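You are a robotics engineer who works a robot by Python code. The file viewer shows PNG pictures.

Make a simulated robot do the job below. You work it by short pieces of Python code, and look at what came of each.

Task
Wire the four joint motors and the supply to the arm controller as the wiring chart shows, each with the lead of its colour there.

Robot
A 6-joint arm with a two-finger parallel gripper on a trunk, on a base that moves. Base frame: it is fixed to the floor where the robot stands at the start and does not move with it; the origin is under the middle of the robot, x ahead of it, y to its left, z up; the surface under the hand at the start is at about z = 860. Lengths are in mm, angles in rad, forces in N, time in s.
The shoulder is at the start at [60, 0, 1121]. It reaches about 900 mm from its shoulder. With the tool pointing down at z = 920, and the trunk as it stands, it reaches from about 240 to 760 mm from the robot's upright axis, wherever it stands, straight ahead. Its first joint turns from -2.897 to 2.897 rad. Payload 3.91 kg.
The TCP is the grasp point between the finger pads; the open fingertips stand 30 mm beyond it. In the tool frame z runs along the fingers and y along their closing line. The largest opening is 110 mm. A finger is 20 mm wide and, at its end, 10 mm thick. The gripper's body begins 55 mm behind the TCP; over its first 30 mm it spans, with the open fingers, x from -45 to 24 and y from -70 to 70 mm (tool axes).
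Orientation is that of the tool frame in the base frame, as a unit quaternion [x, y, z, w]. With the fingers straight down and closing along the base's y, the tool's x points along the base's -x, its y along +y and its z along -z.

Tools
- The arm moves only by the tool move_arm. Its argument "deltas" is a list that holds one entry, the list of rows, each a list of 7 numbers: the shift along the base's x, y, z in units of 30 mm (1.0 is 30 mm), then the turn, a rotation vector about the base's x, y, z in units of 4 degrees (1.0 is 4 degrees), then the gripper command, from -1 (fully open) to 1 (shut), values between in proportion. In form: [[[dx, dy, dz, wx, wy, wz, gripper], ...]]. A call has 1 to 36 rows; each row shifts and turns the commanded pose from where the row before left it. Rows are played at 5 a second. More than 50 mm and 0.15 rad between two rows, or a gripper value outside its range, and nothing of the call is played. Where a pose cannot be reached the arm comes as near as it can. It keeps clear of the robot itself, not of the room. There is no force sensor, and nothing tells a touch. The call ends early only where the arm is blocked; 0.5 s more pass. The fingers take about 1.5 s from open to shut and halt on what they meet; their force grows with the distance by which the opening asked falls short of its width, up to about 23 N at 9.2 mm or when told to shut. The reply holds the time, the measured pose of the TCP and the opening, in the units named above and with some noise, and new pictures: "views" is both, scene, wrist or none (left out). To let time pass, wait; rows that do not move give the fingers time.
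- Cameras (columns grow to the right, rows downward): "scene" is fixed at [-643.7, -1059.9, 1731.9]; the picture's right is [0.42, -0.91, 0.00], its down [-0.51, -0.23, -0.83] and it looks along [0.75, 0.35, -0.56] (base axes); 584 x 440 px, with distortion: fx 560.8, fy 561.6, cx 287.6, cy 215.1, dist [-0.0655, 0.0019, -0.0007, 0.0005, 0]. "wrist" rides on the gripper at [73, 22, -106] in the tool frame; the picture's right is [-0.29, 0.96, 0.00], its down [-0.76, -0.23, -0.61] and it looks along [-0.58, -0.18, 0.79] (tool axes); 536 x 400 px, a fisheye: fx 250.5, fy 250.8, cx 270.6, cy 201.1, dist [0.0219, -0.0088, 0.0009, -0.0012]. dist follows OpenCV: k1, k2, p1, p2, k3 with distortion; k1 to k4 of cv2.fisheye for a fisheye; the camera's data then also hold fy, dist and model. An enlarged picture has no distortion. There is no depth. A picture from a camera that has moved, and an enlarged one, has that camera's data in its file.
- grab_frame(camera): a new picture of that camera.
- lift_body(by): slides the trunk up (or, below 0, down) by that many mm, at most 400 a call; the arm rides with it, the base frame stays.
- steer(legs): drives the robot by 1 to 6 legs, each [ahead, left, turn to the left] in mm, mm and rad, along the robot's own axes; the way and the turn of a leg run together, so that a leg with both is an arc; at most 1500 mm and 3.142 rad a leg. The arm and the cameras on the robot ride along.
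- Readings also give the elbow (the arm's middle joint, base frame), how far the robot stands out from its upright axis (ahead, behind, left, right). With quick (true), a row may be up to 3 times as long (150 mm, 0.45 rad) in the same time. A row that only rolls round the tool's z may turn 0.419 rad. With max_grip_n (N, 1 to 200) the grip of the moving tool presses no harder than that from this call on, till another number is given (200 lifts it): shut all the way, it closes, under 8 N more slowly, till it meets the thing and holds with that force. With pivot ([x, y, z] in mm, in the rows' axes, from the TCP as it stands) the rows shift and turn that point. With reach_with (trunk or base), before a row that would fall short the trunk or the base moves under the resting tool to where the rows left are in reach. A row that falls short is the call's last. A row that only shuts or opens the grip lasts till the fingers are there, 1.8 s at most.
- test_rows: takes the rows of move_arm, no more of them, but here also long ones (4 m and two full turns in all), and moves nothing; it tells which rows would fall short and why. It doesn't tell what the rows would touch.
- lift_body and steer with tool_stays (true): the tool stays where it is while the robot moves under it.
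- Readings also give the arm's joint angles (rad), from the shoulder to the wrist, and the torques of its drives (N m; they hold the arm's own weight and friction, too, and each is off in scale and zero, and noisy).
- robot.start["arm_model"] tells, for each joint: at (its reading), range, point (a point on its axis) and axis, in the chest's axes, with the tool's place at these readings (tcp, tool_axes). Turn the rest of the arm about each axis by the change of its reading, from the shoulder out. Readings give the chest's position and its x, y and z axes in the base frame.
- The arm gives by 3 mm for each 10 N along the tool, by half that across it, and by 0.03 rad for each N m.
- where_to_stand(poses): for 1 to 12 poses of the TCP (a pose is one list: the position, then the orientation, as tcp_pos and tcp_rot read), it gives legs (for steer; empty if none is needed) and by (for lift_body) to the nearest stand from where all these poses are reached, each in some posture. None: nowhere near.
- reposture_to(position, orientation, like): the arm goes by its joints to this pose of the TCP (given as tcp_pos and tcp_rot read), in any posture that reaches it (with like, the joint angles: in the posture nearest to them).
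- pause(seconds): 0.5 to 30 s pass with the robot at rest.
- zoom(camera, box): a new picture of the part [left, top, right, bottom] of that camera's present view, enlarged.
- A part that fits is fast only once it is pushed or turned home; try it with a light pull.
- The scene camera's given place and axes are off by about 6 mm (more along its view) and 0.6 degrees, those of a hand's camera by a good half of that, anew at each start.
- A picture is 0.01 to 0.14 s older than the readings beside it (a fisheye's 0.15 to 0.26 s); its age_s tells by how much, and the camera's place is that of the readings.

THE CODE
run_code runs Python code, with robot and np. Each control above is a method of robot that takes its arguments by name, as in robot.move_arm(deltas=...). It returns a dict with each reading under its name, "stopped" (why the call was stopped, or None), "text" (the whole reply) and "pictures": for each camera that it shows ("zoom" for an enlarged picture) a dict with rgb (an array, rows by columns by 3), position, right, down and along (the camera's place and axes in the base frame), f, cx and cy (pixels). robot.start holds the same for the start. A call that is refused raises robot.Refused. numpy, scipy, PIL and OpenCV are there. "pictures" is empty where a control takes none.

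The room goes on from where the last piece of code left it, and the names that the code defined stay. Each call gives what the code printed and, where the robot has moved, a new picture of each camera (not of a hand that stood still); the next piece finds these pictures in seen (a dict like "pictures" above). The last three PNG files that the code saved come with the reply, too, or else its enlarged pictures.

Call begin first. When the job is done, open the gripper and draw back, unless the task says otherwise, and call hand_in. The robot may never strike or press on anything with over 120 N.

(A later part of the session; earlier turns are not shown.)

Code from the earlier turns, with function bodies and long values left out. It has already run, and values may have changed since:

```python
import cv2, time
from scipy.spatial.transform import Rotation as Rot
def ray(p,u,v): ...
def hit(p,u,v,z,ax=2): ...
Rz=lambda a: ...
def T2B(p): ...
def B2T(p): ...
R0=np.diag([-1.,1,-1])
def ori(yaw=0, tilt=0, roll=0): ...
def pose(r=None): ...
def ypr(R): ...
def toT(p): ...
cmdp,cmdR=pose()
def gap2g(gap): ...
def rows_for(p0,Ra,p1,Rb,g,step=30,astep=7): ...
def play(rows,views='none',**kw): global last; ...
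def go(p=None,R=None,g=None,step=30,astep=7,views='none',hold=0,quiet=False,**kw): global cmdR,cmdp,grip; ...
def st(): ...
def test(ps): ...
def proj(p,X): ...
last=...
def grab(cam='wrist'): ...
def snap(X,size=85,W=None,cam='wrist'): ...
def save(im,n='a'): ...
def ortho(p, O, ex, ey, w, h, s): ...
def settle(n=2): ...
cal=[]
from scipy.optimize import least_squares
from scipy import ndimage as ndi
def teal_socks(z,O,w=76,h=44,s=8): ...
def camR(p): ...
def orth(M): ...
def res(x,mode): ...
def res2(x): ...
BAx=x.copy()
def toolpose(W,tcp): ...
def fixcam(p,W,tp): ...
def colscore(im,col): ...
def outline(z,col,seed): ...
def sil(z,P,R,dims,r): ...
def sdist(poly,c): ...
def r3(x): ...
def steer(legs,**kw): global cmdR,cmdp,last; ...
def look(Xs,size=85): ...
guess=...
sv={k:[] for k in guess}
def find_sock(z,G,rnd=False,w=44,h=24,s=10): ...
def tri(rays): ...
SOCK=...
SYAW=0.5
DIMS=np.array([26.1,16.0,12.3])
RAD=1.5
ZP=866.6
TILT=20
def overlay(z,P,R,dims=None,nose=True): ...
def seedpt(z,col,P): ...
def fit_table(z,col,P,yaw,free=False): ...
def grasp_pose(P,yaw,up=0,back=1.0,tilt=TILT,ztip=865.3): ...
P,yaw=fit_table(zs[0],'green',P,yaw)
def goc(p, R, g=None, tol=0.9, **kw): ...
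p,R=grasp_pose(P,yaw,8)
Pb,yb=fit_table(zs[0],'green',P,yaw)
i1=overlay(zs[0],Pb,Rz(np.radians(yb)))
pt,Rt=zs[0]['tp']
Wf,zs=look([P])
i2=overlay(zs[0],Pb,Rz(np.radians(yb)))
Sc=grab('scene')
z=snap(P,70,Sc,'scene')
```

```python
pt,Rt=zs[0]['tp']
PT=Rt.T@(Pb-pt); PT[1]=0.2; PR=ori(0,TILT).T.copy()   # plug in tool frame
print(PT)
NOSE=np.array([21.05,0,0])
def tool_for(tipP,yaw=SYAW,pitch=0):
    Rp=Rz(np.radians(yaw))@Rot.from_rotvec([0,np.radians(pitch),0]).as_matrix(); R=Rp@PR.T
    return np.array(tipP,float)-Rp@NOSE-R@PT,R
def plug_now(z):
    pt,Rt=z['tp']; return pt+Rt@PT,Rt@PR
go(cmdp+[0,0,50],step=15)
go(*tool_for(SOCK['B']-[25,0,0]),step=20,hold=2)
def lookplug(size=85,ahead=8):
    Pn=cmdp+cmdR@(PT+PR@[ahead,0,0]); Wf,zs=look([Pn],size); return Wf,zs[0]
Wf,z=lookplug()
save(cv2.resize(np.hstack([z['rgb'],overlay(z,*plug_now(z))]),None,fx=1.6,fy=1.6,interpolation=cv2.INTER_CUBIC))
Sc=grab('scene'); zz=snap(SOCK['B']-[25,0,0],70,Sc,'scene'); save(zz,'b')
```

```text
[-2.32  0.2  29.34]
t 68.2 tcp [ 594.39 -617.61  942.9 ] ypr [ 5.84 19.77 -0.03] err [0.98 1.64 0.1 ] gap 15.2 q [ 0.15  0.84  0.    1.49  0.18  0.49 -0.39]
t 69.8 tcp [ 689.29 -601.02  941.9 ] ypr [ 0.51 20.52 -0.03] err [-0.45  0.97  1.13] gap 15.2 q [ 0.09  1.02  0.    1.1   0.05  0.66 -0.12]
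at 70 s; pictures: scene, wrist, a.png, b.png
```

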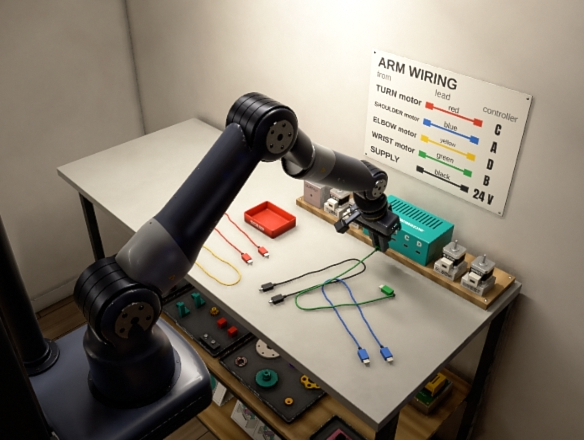

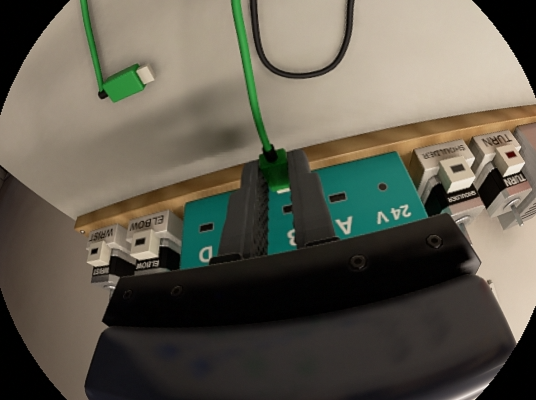

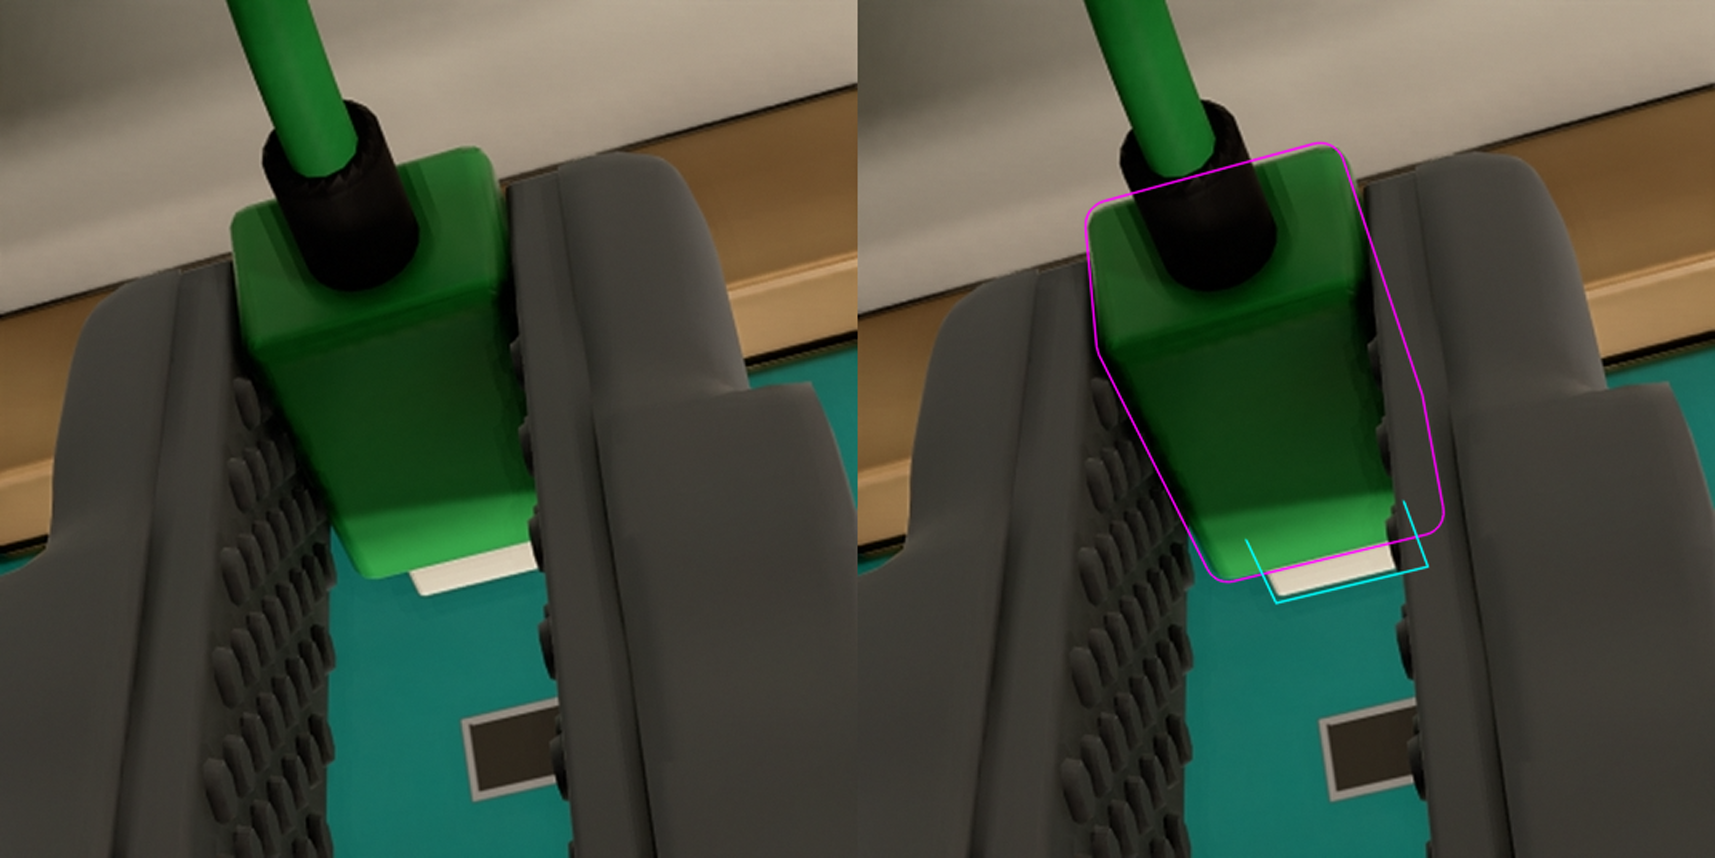

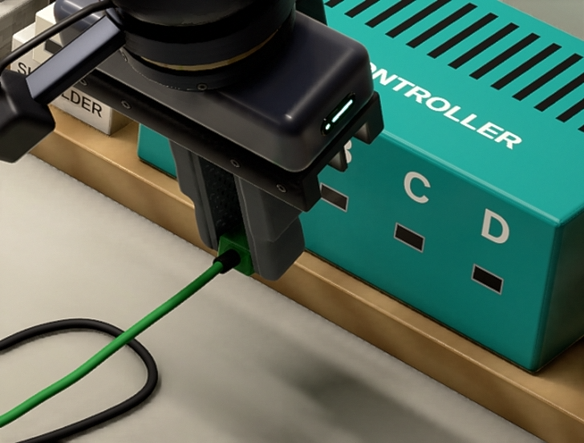

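```python
DIMS=np.array([26.0,16.0,12.05]); RAD=1.4
SS=20
TEMPL={}
def mk_templ(k,z,G,rnd=False):
    f=find_sock(z,G,rnd,w=24); TEMPL[k]=ortho(z,f[0],[0,-1,0],[0,0,-1],24,16,SS)[0]
for j,k in enumerate('ABCD'): mk_templ(k,cal[1]['fz'][j//2],SOCK[k])
for k,i in dict(SUP=1,TURN=0,SHO=1,V24=1,ELB=0,WRI=0).items(): mk_templ(k,sv[k][i],SOCK[k],k in('SUP','V24'))
def sock_meas(z,k,zlow=1.3,vleft=1.0,rng=4):
    T=TEMPL[k]; rnd=k in('SUP','V24')
    r0,r1=int((8-5.5)*SS),int((8-zlow)*SS); c0,c1=int((12+vleft)*SS),int((12+(5.5 if rnd else 8.5))*SS)
    im,X=ortho(z,SOCK[k],[0,-1,0],[0,0,-1],24+2*rng,16+2*rng,SS)
    def feat(a):
        a=cv2.GaussianBlur(a.astype(np.float32),(0,0),2.0)
        return np.dstack([cv2.Sobel(a[...,c],cv2.CV_32F,dx,1-dx) for c in(0,1) for dx in(0,1)])
    t=np.ascontiguousarray(feat(T)[r0:r1,c0:c1]); a=np.ascontiguousarray(feat(im)[r0:r1+2*rng*SS,c0:c1+2*rng*SS])
    m=cv2.matchTemplate(a,t,cv2.TM_CCORR_NORMED); _,mx,_,(ix,iy)=cv2.minMaxLoc(m)
    return SOCK[k]+[0,-(ix/SS-rng),-(iy/SS-rng)],mx
def face_view(z,k,C,tipP=None):
    im,X=ortho(z,SOCK[k],[0,-1,0],[0,0,-1],30,24,SS)
    def px(v,zz): return (int(round(((SOCK[k][1]-v)+15)*SS-.5)),int(round(((SOCK[k][2]-zz)+12)*SS-.5)))
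    if k in('SUP','V24'):
        cv2.circle(im,px(C[1],C[2]),int(3.25*SS),(255,255,0),1)
        if tipP is not None: cv2.circle(im,px(tipP[1],tipP[2]),int(2.75*SS),(0,255,255),1)
    else:
        cv2.rectangle(im,px(C[1]+6.13,C[2]+3),px(C[1]-6.13,C[2]-3),(255,255,0),1)
        if tipP is not None: cv2.rectangle(im,px(tipP[1]+5.5,tipP[2]+2.5),px(tipP[1]-5.5,tipP[2]-2.5),(0,255,255),1)
    return im
def meas(k,show=True):
    Wf,z=lookplug(); Pp,Rp=plug_now(z); tip=Pp+Rp@NOSE; d=SOCK[k][0]-tip[0]
    C,mx=sock_meas(z,k,zlow=float(np.clip(3.2-0.7*d,-5.5,1.6)))
    e=C-tip; e[1]-=d*np.tan(np.radians(SYAW))
    print('sock',C,'ncc %.2f'%mx,'tip',tip,'e',e,'ypr',ypr(Rp@R0),'cmd',cmdp)
    im=np.hstack([cv2.resize(overlay(z,Pp,Rp)[::-1,::-1],(480,480)),face_view(z,k,C,tip)])
    return e,im,z
def fit_hand(z,col,prior=True):
    global PT,PR
    pt,Rt=z['tp']; c,br=outline(z,col,seedpt(z,col,pt+Rt@PT))
    f0=z['rgb'].astype(float).max(2)
    poly=sil(z,pt+Rt@PT,Rt@PR,DIMS,RAD); cen=poly.mean(0); o=c+(c-cen)/np.linalg.norm(c-cen,axis=1,keepdims=True)*5
    br=ndi.map_coordinates(f0,[o[:,1],o[:,0]],order=1,mode='nearest'); c=c[br>90]
    def f(x):
        R=PR@Rot.from_rotvec(np.radians(x[3:6])).as_matrix()
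        return np.r_[sdist(sil(z,pt+Rt@(PT+PR@x[:3]),Rt@R,DIMS,RAD),c)*0.5,x[0]/3,x[1]/0.7,x[2]/0.4,x[3]/0.7,x[4]/1.5,x[5]/0.7]
    s=least_squares(f,np.zeros(6),loss='cauchy',f_scale=2,x_scale=1); s=least_squares(f,s.x,loss='cauchy',f_scale=0.7)
    print('hand fit',s.x,'n',len(c),'med',np.median(np.abs(s.fun[:-6]*2)).round(2))
    return PT+PR@s.x[:3],PR@Rot.from_rotvec(np.radians(s.x[3:6])).as_matrix(),c
a,b,c=fit_hand(z,'green')
go(cmdp+[14,0,0],step=7,hold=2)
e,im,z=meas('B'); a,b,c=fit_hand(z,'green')
i2=overlay(z,z['tp'][0]+z['tp'][1]@a,z['tp'][1]@b)
for q in c.astype(int): i2[q[1],q[0]]=(255,255,0)
save(im); save(cv2.resize(i2,None,fx=1.6,fy=1.6),'b')
```

```text
hand fit [ 0.59  0.08 -0.3  -1.08  1.04 -0.45] n 262 med 0.31
t 70.9 tcp [ 703.88 -602.53  938.6 ] ypr [ 0.41 20.16 -0.07] err [ 0.14 -0.54 -2.17] gap 15.2 q [ 0.09  1.06  0.    1.03  0.05  0.7  -0.12]
sock [ 748.   -601.75  913.55] ncc 0.98 tip [ 736.67 -601.97  911.88] e [11.33  0.12  1.67] ypr [ 0.44  0.19 -0.04] cmd [ 703.74 -601.99  940.77]
hand fit [ 0.51  0.12 -0.21 -0.97  1.01 -0.44] n 235 med 0.27
at 71 s; pictures: scene, wrist, a.png, b.png
```

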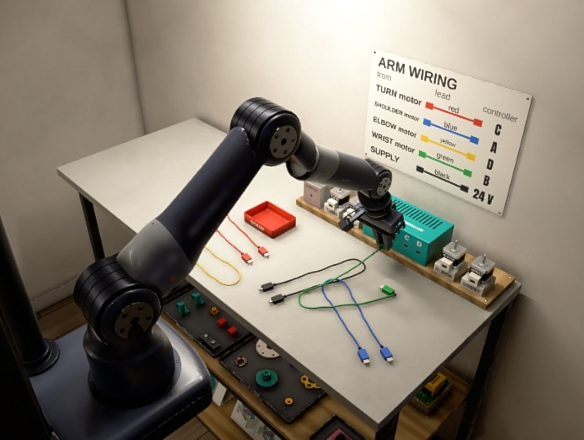

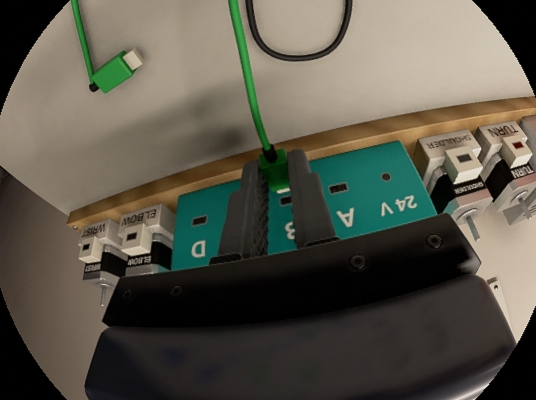

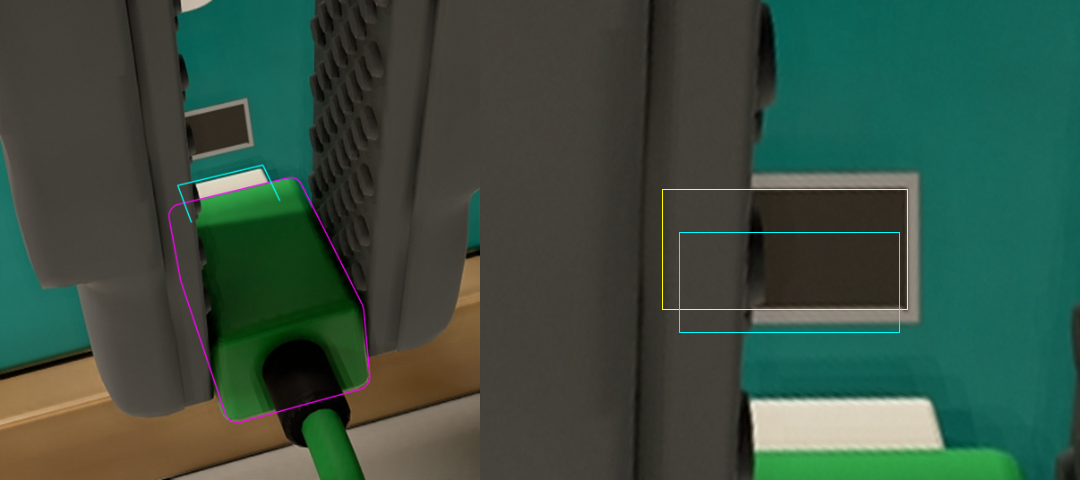

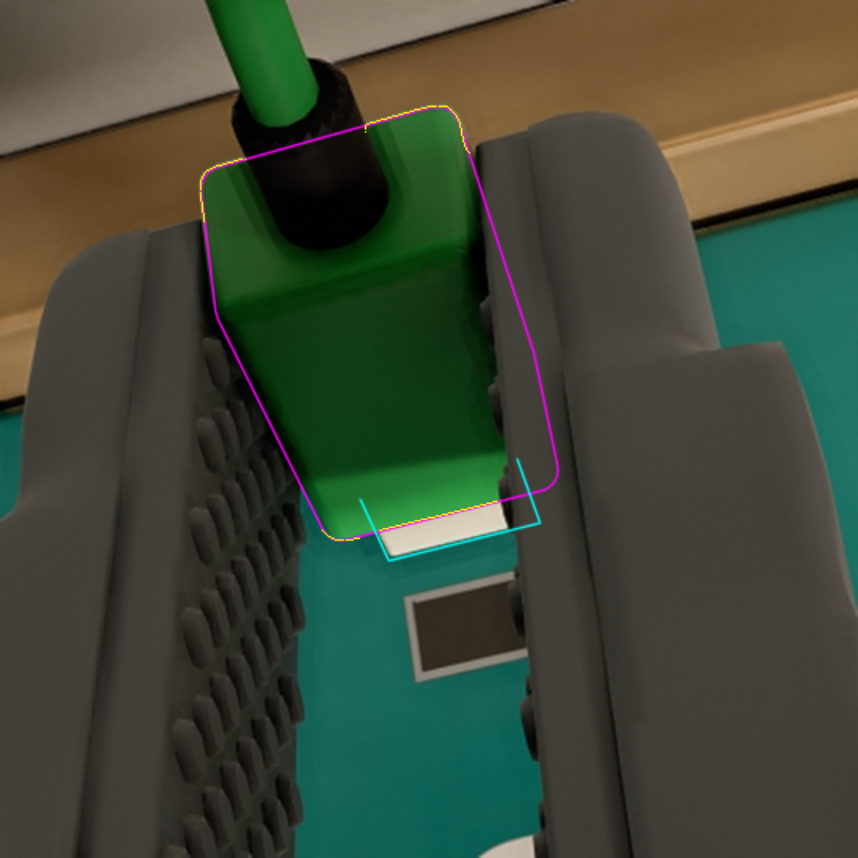

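```python
PT,PR=a,b
_,Rn=tool_for(SOCK['B']); tipc=cmdp+cmdR@(PT+PR@NOSE); Rn=orth(Rn*0.5+cmdR*0.5)
go(tipc-Rn@(PT+PR@NOSE),Rn,hold=2)
def align(k,d,n=4,tol=0.25,gain=0.8):
    ims=[]
    for i in range(n+1):
        e,im,z=meas(k); ims.append(im)
        if abs(e[0]-d)<1.0 and np.abs(e[1:]).max()<tol or i==n: break
        du=e[0]-d if abs(e[0]-d)>=1.0 else 0
        go(cmdp+[du,gain*e[1]+du*0.009,gain*e[2]],step=3,hold=2,quiet=True)
    return e,ims,z
e,ims,z=align('B',6)
e,ims,z=align('B',3)
save(ims[-1])
```

```text
t 71.6 tcp [ 703.38 -602.62  939.  ] ypr [ 0.59 20.55  0.44] err [-0.12 -0.27 -1.47] gap 15.2 q [ 0.09  1.05  0.    1.04  0.06  0.69 -0.13]
sock [ 748.   -601.65  914.3 ] ncc 0.99 tip [ 737.58 -602.13  912.37] e [10.42  0.39  1.93] ypr [ 0.09 -0.45 -0.57] cmd [ 703.5  -602.35  940.47]
sock [ 748.   -601.05  914.75] ncc 0.97 tip [ 742.58 -600.75  915.1 ] e [ 5.42 -0.35 -0.35] ypr [ 0.03 -0.44 -0.61] cmd [ 707.92 -602.    942.02]
sock [ 748.   -601.45  913.45] ncc 0.97 tip [ 741.8  -601.44  913.25] e [ 6.2  -0.06  0.2 ] ypr [ 0.05 -0.46 -0.64] cmd [ 707.92 -602.28  941.74]
sock [ 748.   -601.45  913.45] ncc 0.97 tip [ 741.8  -601.44  913.25] e [ 6.2  -0.06  0.2 ] ypr [ 0.05 -0.46 -0.64] cmd [ 707.92 -602.28  941.74]
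sock [ 748.   -600.95  913.7 ] ncc 0.96 tip [ 746.26 -601.31  913.35] e [1.74 0.35 0.35] ypr [ 0.02 -0.45 -0.61] cmd [ 711.11 -602.3   941.9 ]
sock [ 748.   -600.7   914.05] ncc 0.78 tip [ 745.28 -600.92  914.94] e [ 2.72  0.19 -0.89] ypr [ 0.04 -0.47 -0.58] cmd [ 709.85 -602.03  942.17]
sock [ 748.   -600.8   914.15] ncc 0.94 tip [ 745.36 -600.99  914.94] e [ 2.64  0.17 -0.79] ypr [ 0.04 -0.47 -0.58] cmd [ 709.85 -601.88  941.46]
sock [ 748.   -601.55  914.75] ncc 0.96 tip [ 745.13 -601.56  914.44] e [ 2.87 -0.01  0.31] ypr [ 0.02 -0.44 -0.59] cmd [ 709.85 -601.74  940.83]
at 76 s; pictures: scene, wrist, a.png
```

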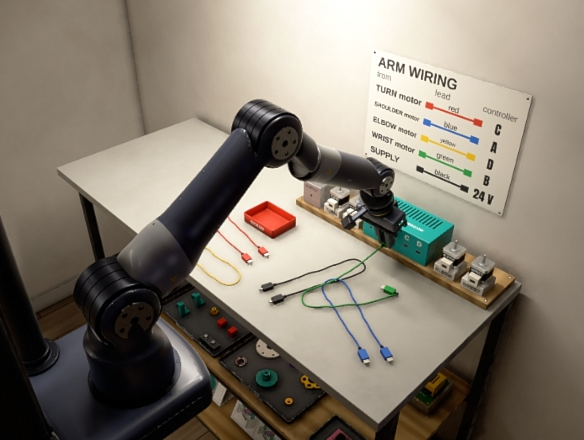

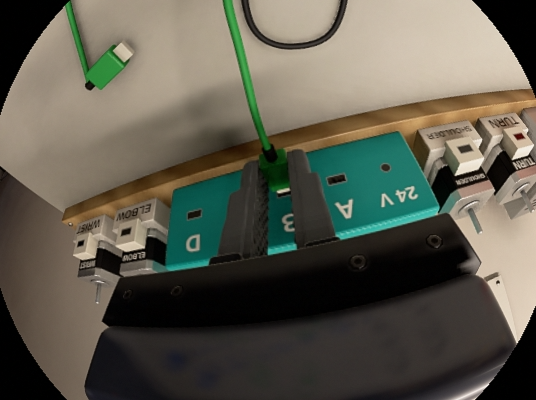

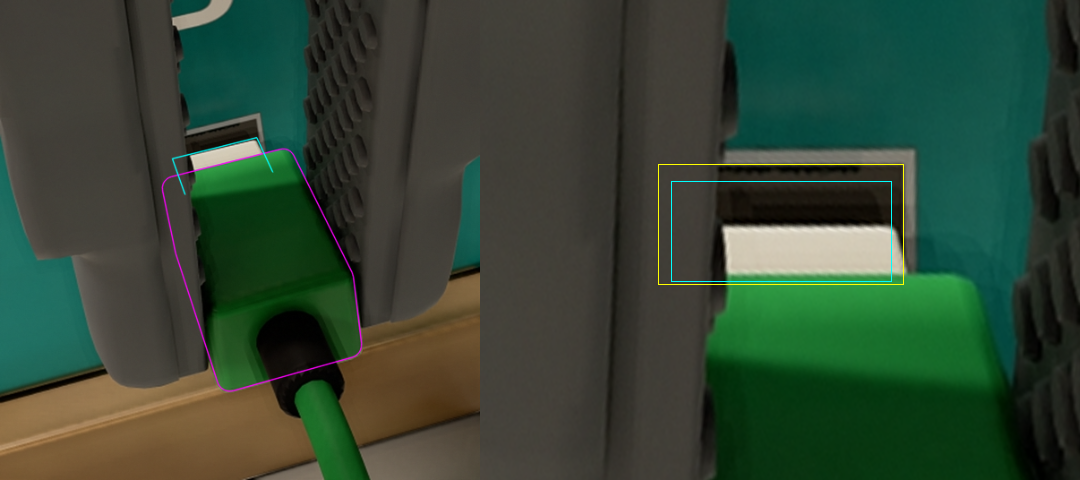

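```python
ims=[]
go(cmdp+[2,0,0.15],hold=2,quiet=True); e,im,z=meas('B'); ims.append(im); print(last['joint torques'])
go(cmdp+[2,0,0],hold=2,quiet=True); e,im,z=meas('B'); ims.append(im); print(last['joint torques'])
save(np.vstack(ims))
```

```text
sock [ 748.   -600.35  915.15] ncc 0.55 tip [ 747.93 -600.06  914.99] e [ 0.07 -0.29  0.16] ypr [ 0.08 -0.44 -0.6 ] cmd [ 711.85 -601.74  940.98]
[0.56, -24.69, -0.74, -9.26, 0.08, -0.27, 0.01]
sock [ 748.   -600.35  914.45] ncc 0.59 tip [ 750.27 -600.1   913.1 ] e [-2.27 -0.23  1.35] ypr [ 0.14 -0.65 -0.55] cmd [ 713.85 -601.74  940.98]
[0.41, -25.02, -0.87, -9.92, 0.11, -0.19, 0.01]
at 78 s; pictures: scene, wrist, a.png
```

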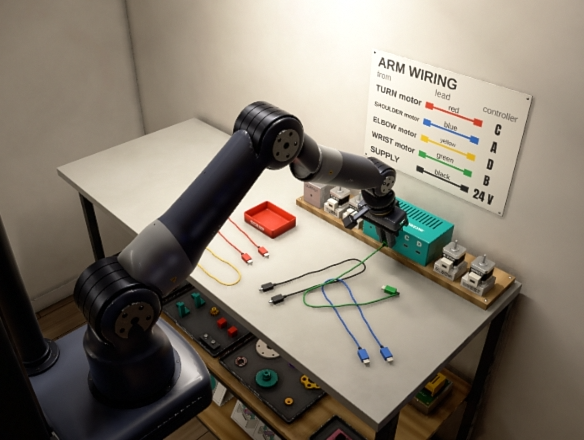

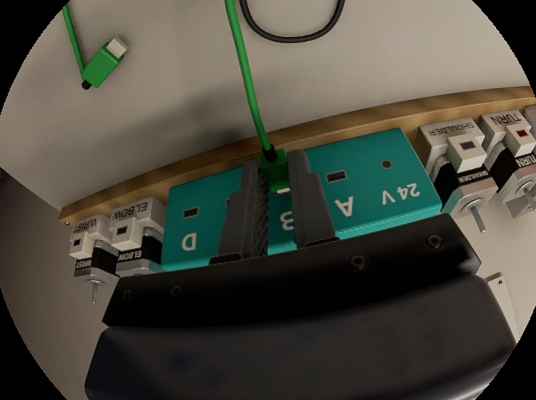

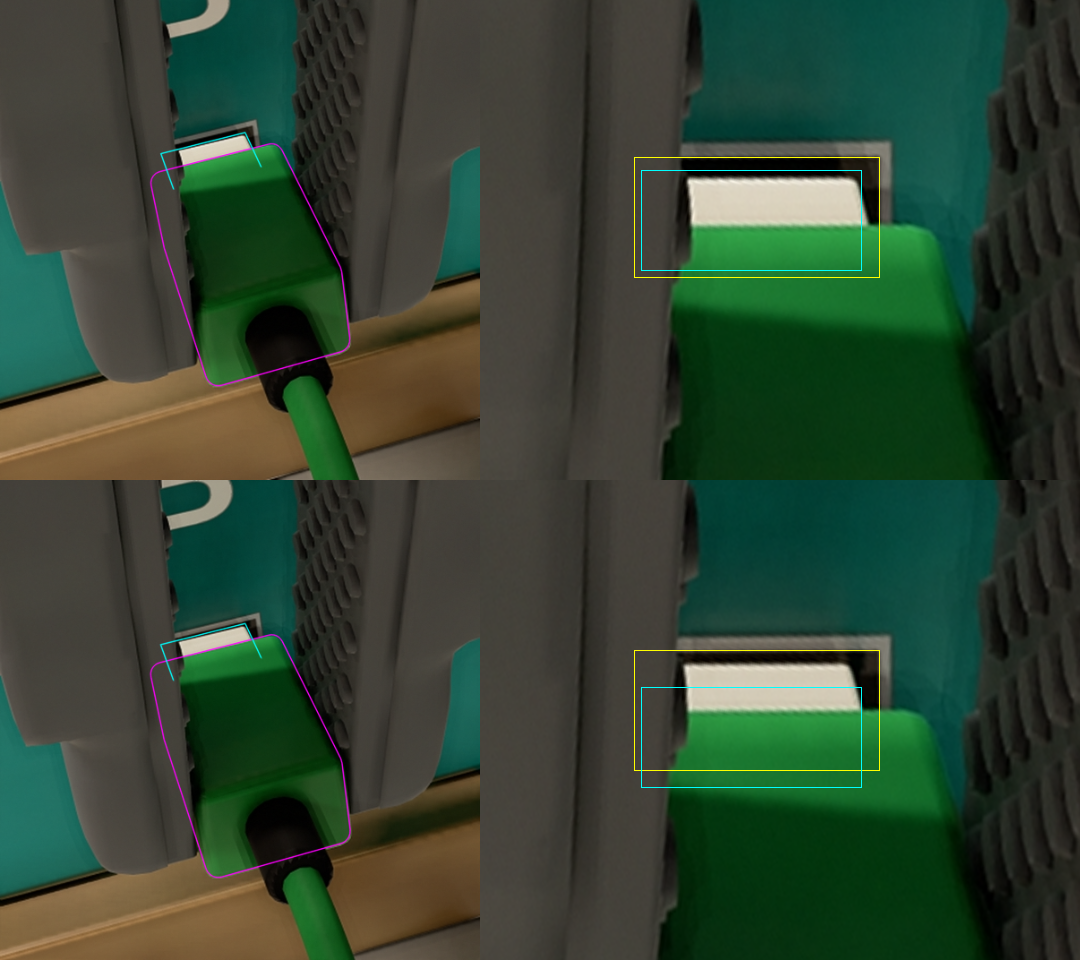

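```python
def vloc(ks):
    Wf,zs=look([SOCK[k] for k in ks],85); rs=[]
    for k,z in zip(ks,zs):
        f=find_sock(z,SOCK[k],k in('SUP','V24'),w=24)
        if f: d=z['position']-f[0]; rs.append((SOCK[k],d/np.linalg.norm(d)))
        print(k,f)
    o=tri(rs); return o-Wf['position'],Wf
for j,k in enumerate('ABCD'): SOCK[k]=BAx[6:9]+j*BAx[9:12]
dv_,Wf=vloc(['A','D']); Pp,Rp=plug_now(Wf); print(dv_,'tip',Pp+Rp@NOSE+dv_,'sock',SOCK['B'])
Sc=grab('scene'); zz=snap(SOCK['B']-[10,0,0],50,Sc,'scene'); save(zz,'b')
```

```text
A (array([ 747.76, -564.43,  914.37]), np.float64(12.211758700240654), np.float64(5.972041216078611))
D (array([ 748.46, -672.05,  914.67]), np.float64(12.203548323906478), np.float64(5.956494859363333))
[-0.53 -1.06 -0.11] tip [ 749.74 -601.16  912.99] sock [ 747.99 -601.43  914.  ]
at 78 s; pictures: b.png
```

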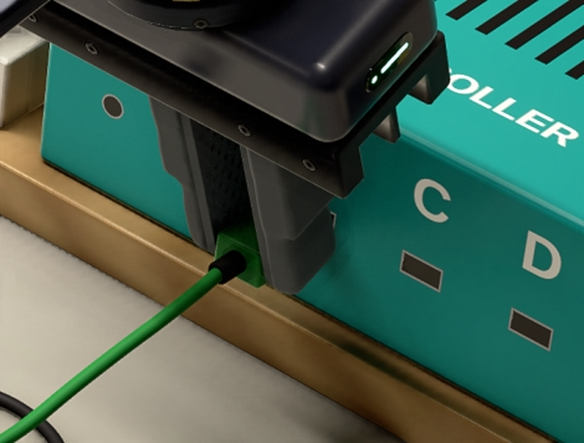

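```python
ims=[]
for i in range(2):
    go(cmdp+[1.5,0,0.2*(i==0)],hold=2,quiet=True); e,im,z=meas('B'); ims.append(im); print(last['joint torques'])
    dv_,Wf=vloc(['A','D']); Pp,Rp=plug_now(Wf); print(dv_,'tip',Pp+Rp@NOSE+dv_,'sock',SOCK['B'])
save(np.vstack(ims))
```

```text
sock [ 747.99 -600.88  913.75] ncc 0.61 tip [ 750.22 -600.32  912.53] e [-2.22 -0.54  1.22] ypr [ 0.03 -0.81 -0.59] cmd [ 715.35 -601.74  941.18]
[0.1, -26.7, -0.83, -12.62, 0.15, -0.59, 0.04]
A (array([ 747.76, -564.84,  913.74]), np.float64(12.321545916595884), np.float64(5.997516463330275))
D (array([ 748.46, -672.97,  913.86]), np.float64(12.19872288543239), np.float64(6.017859992939869))
[ 0.09 -0.57  0.17] tip [ 750.31 -600.89  912.69] sock [ 747.99 -601.43  914.  ]
sock [ 747.99 -600.98  913.65] ncc 0.61 tip [ 751.75 -600.52  912.12] e [-3.76 -0.43  1.52] ypr [ 0.05 -1.   -0.6 ] cmd [ 716.85 -601.74  941.18]
[-0.25, -28.5, -0.71, -14.57, 0.24, -1.22, 0.0]
A (array([ 747.76, -565.07,  913.5 ]), np.float64(12.285977648414397), np.float64(5.992858605062885))
D (array([ 748.46, -672.96,  913.72]), np.float64(12.19458942643822), np.float64(5.993088247982143))
[-0.19 -0.38  0.56] tip [ 751.56 -600.9   912.68] sock [ 747.99 -601.43  914.  ]
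at 79 s; pictures: scene, wrist, a.png
```

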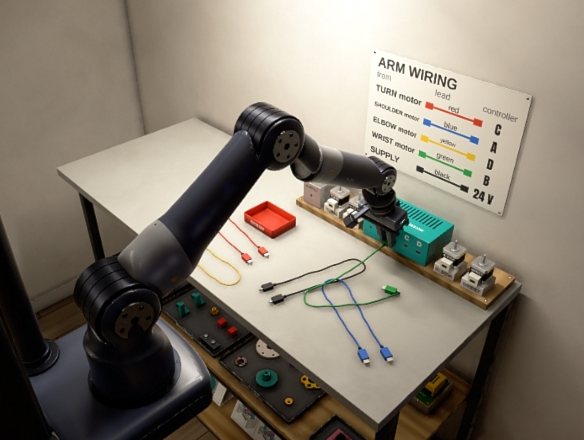

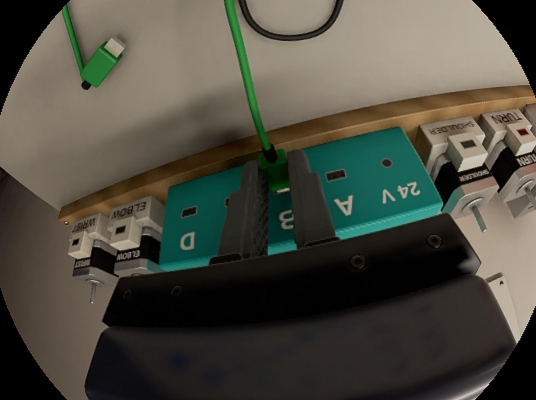

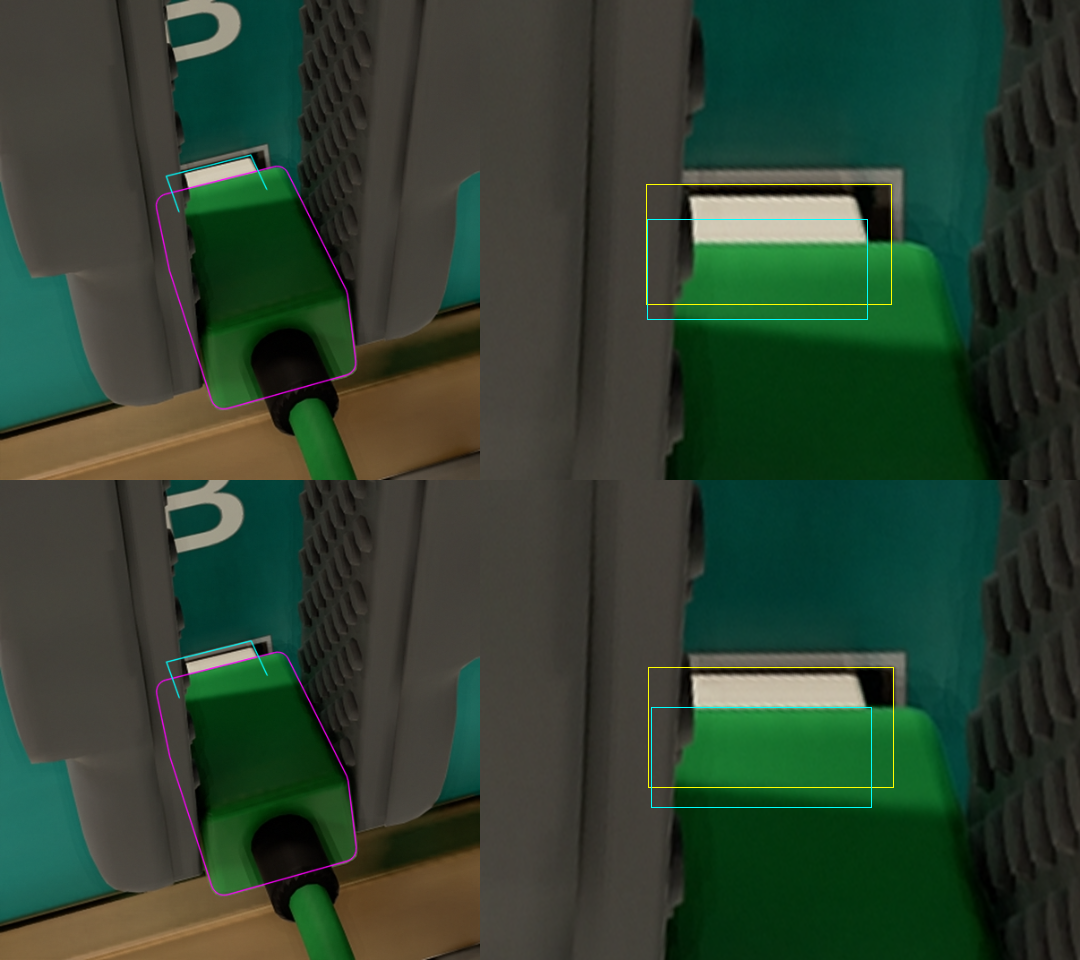

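```python
ims=[]
go(cmdp+[0,-0.5,0],hold=1,quiet=True)
for i in range(4):
    go(cmdp+[2,0,0],hold=2,quiet=True); Wf,z=lookplug(); print(last['joint torques'],'cmd',cmdp)
    dv_,Wf=vloc(['A','D']); Pp,Rp=plug_now(Wf); print(dv_,'tip',Pp+Rp@NOSE+dv_,ypr(Rp@R0))
    ims.append(cv2.resize(overlay(z,*plug_now(z))[::-1,::-1],(480,480)))
save(np.hstack(ims))
Sc=grab('scene'); zz=snap(SOCK['B']-[10,0,0],50,Sc,'scene'); save(zz,'b')
```

```text
[1.55, -29.41, -0.78, -16.0, 0.18, -1.53, 0.02] cmd [ 718.85 -602.24  941.18]
A (array([ 747.76, -565.27,  914.14]), np.float64(12.29313497999002), np.float64(5.983276495116643))
D (array([ 748.46, -673.17,  914.52]), np.float64(12.172791297283075), np.float64(5.967017731290552))
[-0.14 -0.17 -0.19] tip [ 752.11 -601.38  912.63] [ 0.25 -1.06 -0.54]
[1.54, -28.77, -0.87, -15.39, 0.01, -1.9, 0.04] cmd [ 720.85 -602.24  941.18]
A (array([ 747.76, -564.98,  913.96]), np.float64(12.320012185750882), np.float64(5.950203856556074))
D (array([ 748.46, -672.67,  914.09]), np.float64(12.17078474708023), np.float64(5.978543124384134))
[-0.43 -0.51  0.33] tip [ 753.41 -601.87  912.65] [ 0.32 -1.16 -0.42]
[0.82, -29.93, -0.7, -17.96, 0.1, -2.5, 0.09] cmd [ 722.85 -602.24  941.18]
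A (array([ 747.76, -565.17,  914.33]), np.float64(12.288020600927885), np.float64(5.984401425964255))
D (array([ 748.46, -672.95,  914.55]), np.float64(12.181413341089428), np.float64(5.973777660299332))
[-0.32 -0.3  -0.17] tip [ 754.23 -602.03  912.54] [ 0.25 -1.51 -0.53]
[-0.07, -29.21, -0.77, -17.13, 0.25, -2.31, 0.06] cmd [ 724.85 -602.24  941.18]
A (array([ 747.76, -565.15,  914.72]), np.float64(12.256151027508094), np.float64(5.9595482584777955))
D (array([ 748.46, -672.49,  914.87]), np.float64(12.095560988371162), np.float64(5.934035280055818))
[-0.85 -0.4  -0.12] tip [ 756.6  -602.07  912.5 ] [ 0.17 -1.3  -0.55]
at 83 s; pictures: scene, wrist, a.png, b.png
```

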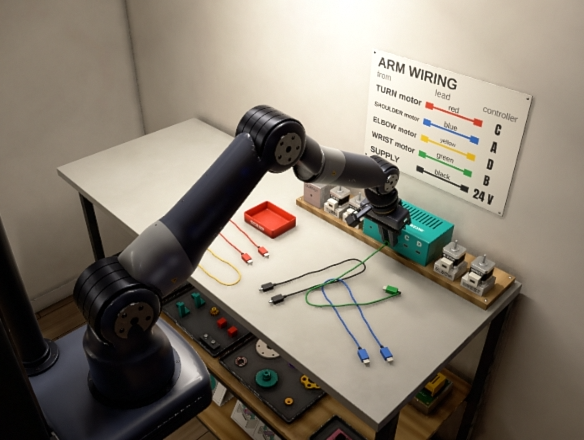

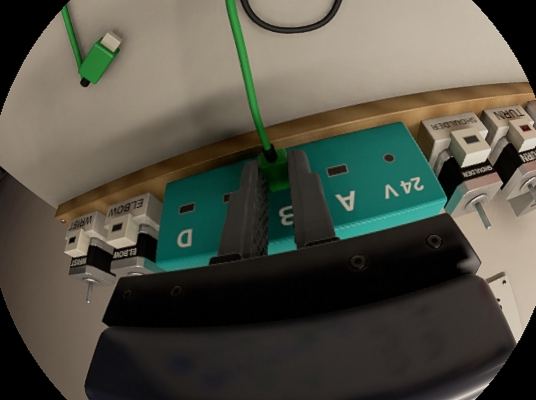

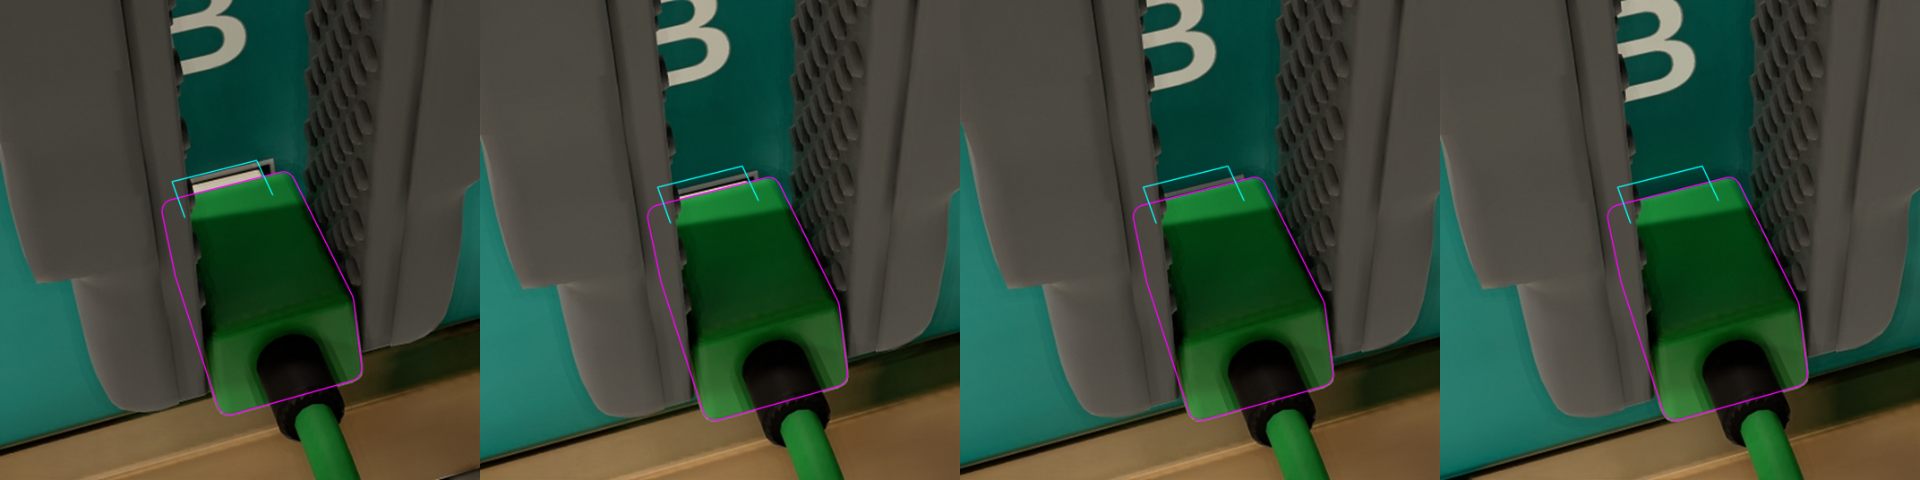

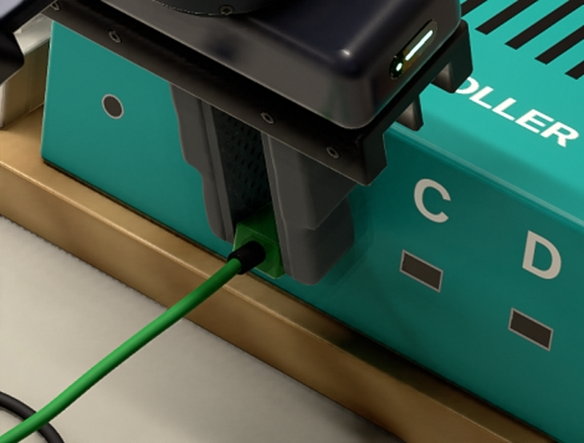

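```python
def vloc(ks,quiet=True):
    Wf,zs=look([SOCK[k] for k in ks],85); rs=[]
    for k,z in zip(ks,zs):
        f=find_sock(z,SOCK[k],k in('SUP','V24'),w=24)
        if f: d=z['position']-f[0]; rs.append((SOCK[k],d/np.linalg.norm(d)))
        if not quiet or not f: print(k,f)
    if len(rs)<2: return np.zeros(3),Wf
    o=tri(rs); return o-Wf['position'],Wf
ims=[]
for i in range(3):
    go(cmdp+[2,0,0],hold=2,quiet=True); Wf,z=lookplug(); print(last['joint torques'],'cmd',cmdp)
    dv_,Wf=vloc(['A','D']); Pp,Rp=plug_now(Wf); print(dv_,'tip',Pp+Rp@NOSE+dv_,ypr(Rp@R0))
    ims.append(cv2.resize(overlay(z,*plug_now(z))[::-1,::-1],(480,480)))
    if last['joint torques'][5]<-4.2: break
save(np.hstack(ims))
```

```text
[-1.38, -29.61, -0.88, -17.55, 0.38, -2.4, 0.03] cmd [ 726.85 -602.24  941.18]
[-0.59  0.06 -0.41] tip [ 758.4  -601.88  912.44] [ 0.13 -1.29 -0.61]
[-0.75, -29.67, -0.76, -18.93, 0.39, -2.9, 0.01] cmd [ 728.85 -602.24  941.18]
[-0.76  0.48 -0.24] tip [ 758.55 -601.84  912.35] [ 0.18 -1.57 -0.61]
[-0.85, -30.35, -0.7, -22.2, 0.41, -4.1, 0.03] cmd [ 730.85 -602.24  941.18]
[-0.87  0.25 -0.29] tip [ 758.6  -601.86  912.31] [ 0.2  -1.97 -0.5 ]
at 85 s; pictures: scene, wrist, a.png
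```

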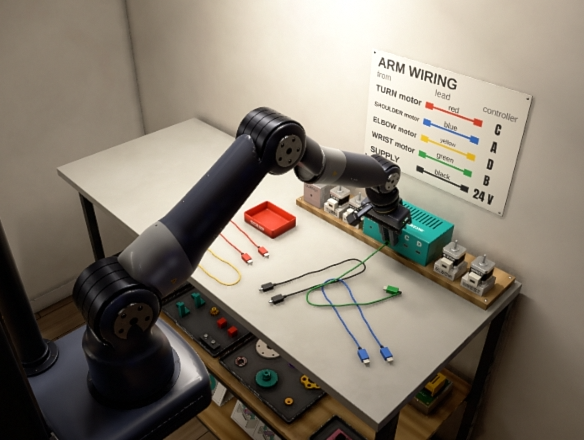

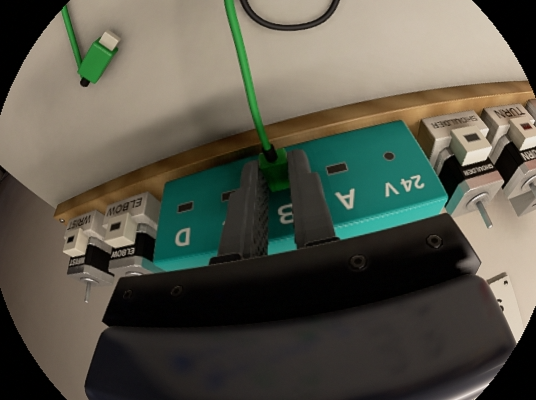

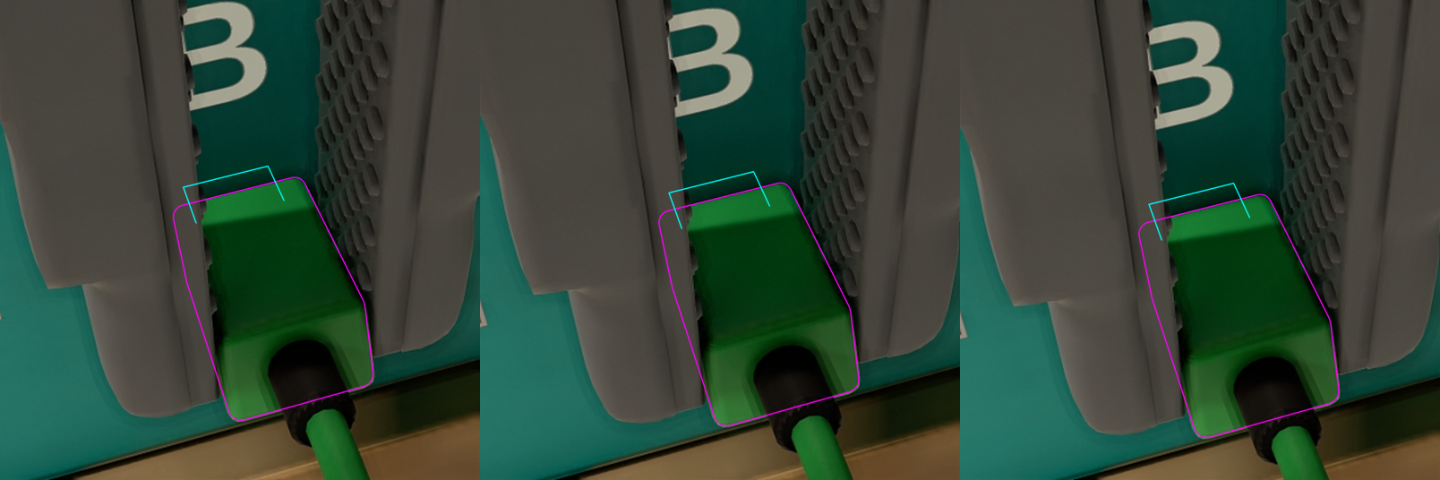

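```python
for u in (726,723,721,722.7):
    go([u,cmdp[1],cmdp[2]],step=2,hold=2,quiet=True); print(last['joint torques'],'cmd',cmdp)
    dv_,Wf=vloc(['A','D']); Pp,Rp=plug_now(Wf); print(dv_,'tip',Pp+Rp@NOSE+dv_,ypr(Rp@R0))
go(g=gap2g(28),hold=4)
Wf,z=lookplug(); save(z['rgb'][::-1,::-1],'a')
go(cmdp+[-8,0,25],step=6); go(cmdp+[-15,0,15],step=10,hold=2)
Wf,zs=look([SOCK['B']-[10,0,0]],100); save(zs[0]['rgb'][::-1,::-1],'b')
Sc=grab('scene'); zz=snap(SOCK['B']-[10,0,0],50,Sc,'scene'); save(zz,'c')
```

```text
[0.03, -28.93, -0.65, -16.99, 0.26, -1.97, 0.02] cmd [ 726.   -602.24  941.18]
[-0.6   0.53 -0.55] tip [ 758.62 -601.84  912.48] [ 0.18 -1.08 -0.49]
[-1.43, -28.95, -0.85, -13.42, 0.25, -0.96, 0.03] cmd [ 723.   -602.24  941.18]
[-0.82  0.47 -0.06] tip [ 758.68 -601.81  912.47] [ 0.09 -0.87 -0.54]
[0.33, -28.02, -0.75, -10.15, 0.14, 0.01, 0.0] cmd [ 721.   -602.24  941.18]
[-0.55  0.38  0.38] tip [ 758.67 -601.81  912.58] [ 0.14 -0.35 -0.59]
[0.11, -28.5, -0.88, -12.69, 0.15, -0.41, 0.04] cmd [ 722.7  -602.24  941.18]
[-0.76  0.93 -0.07] tip [ 758.63 -601.81  912.56] [ 0.15 -0.65 -0.56]
t 89.5 tcp [ 724.16 -603.17  942.1 ] ypr [ 0.68 20.58  0.9 ] err [ 1.46 -0.93  0.92] gap 28.0 q [ 0.09  1.1   0.    0.93  0.07  0.75 -0.13]
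t 90.8 tcp [ 715.71 -602.23  966.1 ] ypr [ 0.68 20.58  0.9 ] err [ 1.01  0.01 -0.08] gap 28.0 q [ 0.09  1.04  0.    0.97  0.07  0.77 -0.13]
t 92.1 tcp [ 700.47 -600.98  980.  ] ypr [ 0.68 20.58  0.9 ] err [ 0.77  1.26 -1.18] gap 28.0 q [ 0.09  0.99  0.    1.03  0.07  0.76 -0.13]
at 92 s; pictures: scene, wrist, a.png, b.png, c.png
```

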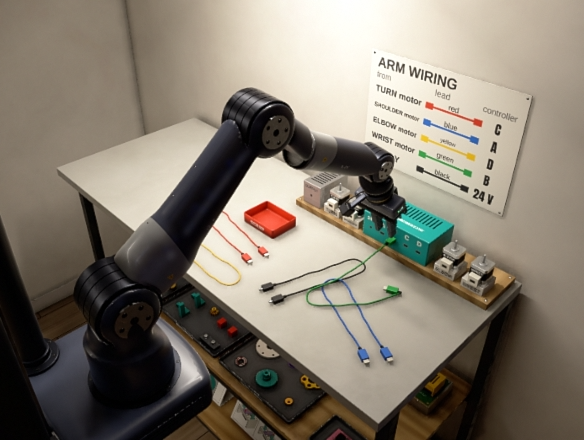

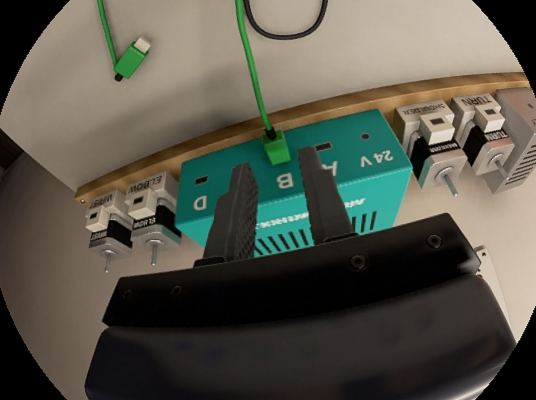

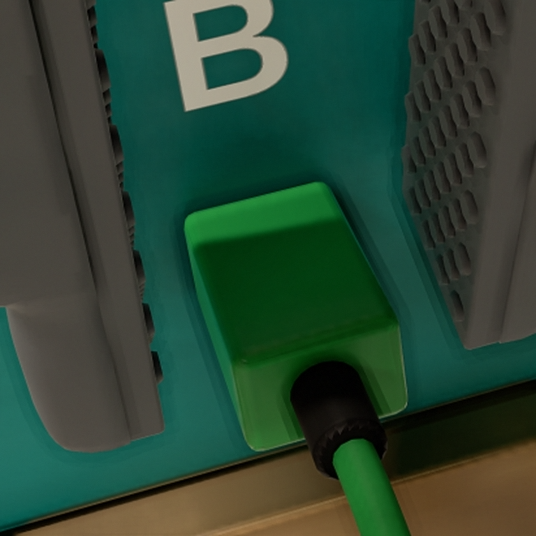

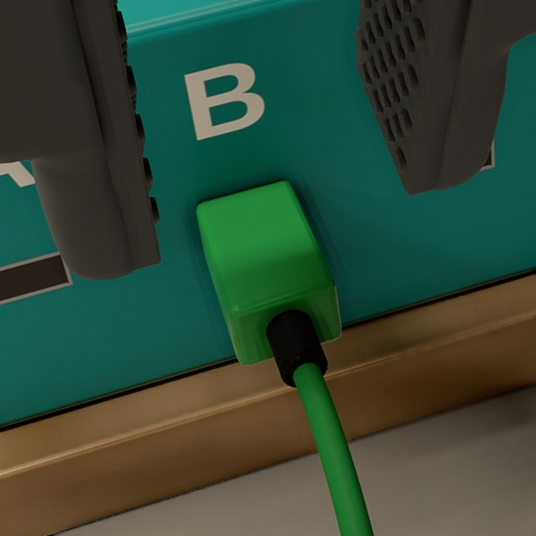

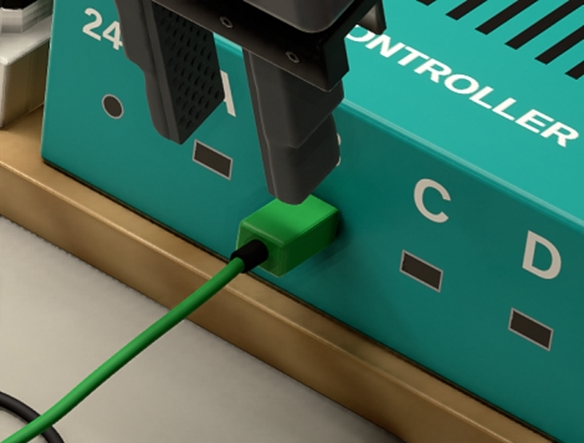

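```python
W=grab(); Wf=fixcam(W,W,toolpose(W,pose())); print(hit(Wf,132,60,868),hit(Wf,146,44,868),hit(Wf,119,78,868))
go([620,-700,1000],ori(30,10),g=gap2g(60),hold=2)
P=hit(Wf,132,60,868)
Wf,zs=look([P],110); save(zs[0]['rgb'],'a')
```

```text
[ 640.2  -683.98  868.  ] [ 634.23 -666.97  868.  ] [ 648.06 -703.18  868.  ]
t 93.6 tcp [ 618.57 -699.69 1000.1 ] ypr [30.04 10.15  0.3 ] err [-1.43  0.31  0.1 ] gap 60.3 q [ 0.3   0.9   0.    1.11  0.15  1.02 -0.89]
at 94 s; pictures: scene, wrist, a.png
```

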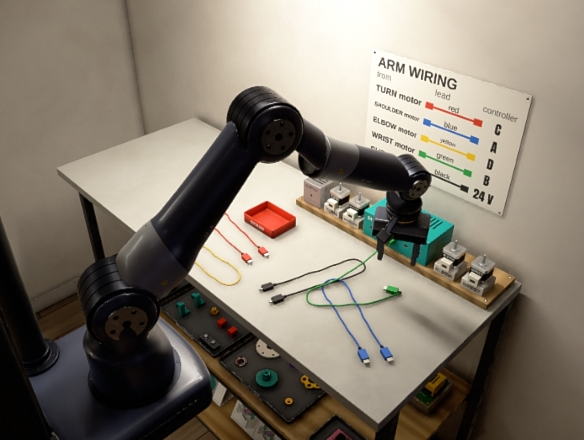

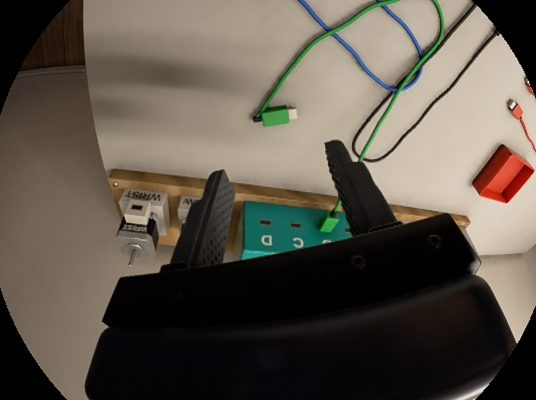

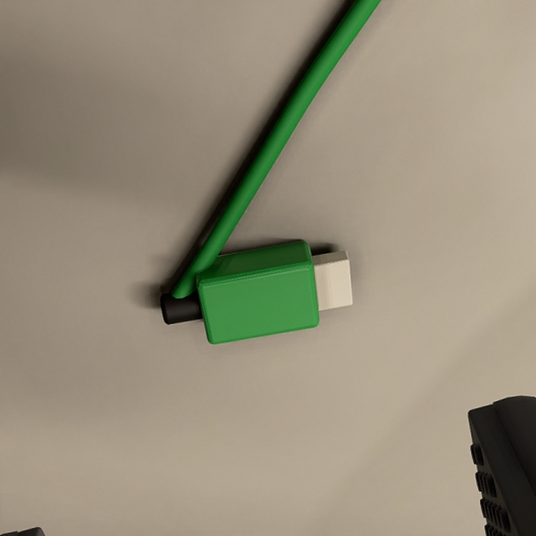

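```python
P,yaw=fit_table(zs[0],'green',P,108)
p,R=grasp_pose(P,yaw,30,back=-7); test([(p+[0,0,50],R),(p,R)])
go(p+[0,0,50],R,g=gap2g(26)); go(p,R,hold=2)
Wf,zs=look([P]); P,yaw=fit_table(zs[0],'green',P,yaw); save(overlay(zs[0],P,Rz(np.radians(yaw))))
```

```text
fit [ 641.34 -685.46  112.28] med 0.97 268
every row is in reach
t 96.5 tcp [ 643.42 -688.82  974.4 ] ypr [112.33  19.87   0.22] err [ 0.84 -0.35  0.91] gap 25.9 q [ 0.32  1.2   0.    0.62  0.26  1.55 -2.3 ]
t 97.5 tcp [ 644.28 -686.65  923.6 ] ypr [112.16  19.95   0.17] err [1.7  1.82 0.11] gap 25.9 q [ 0.31  1.26  0.    0.65  0.27  1.46 -2.32]
fit [ 641.85 -686.7   112.12] med 5.46 454
at 98 s; pictures: scene, wrist, a.png
```

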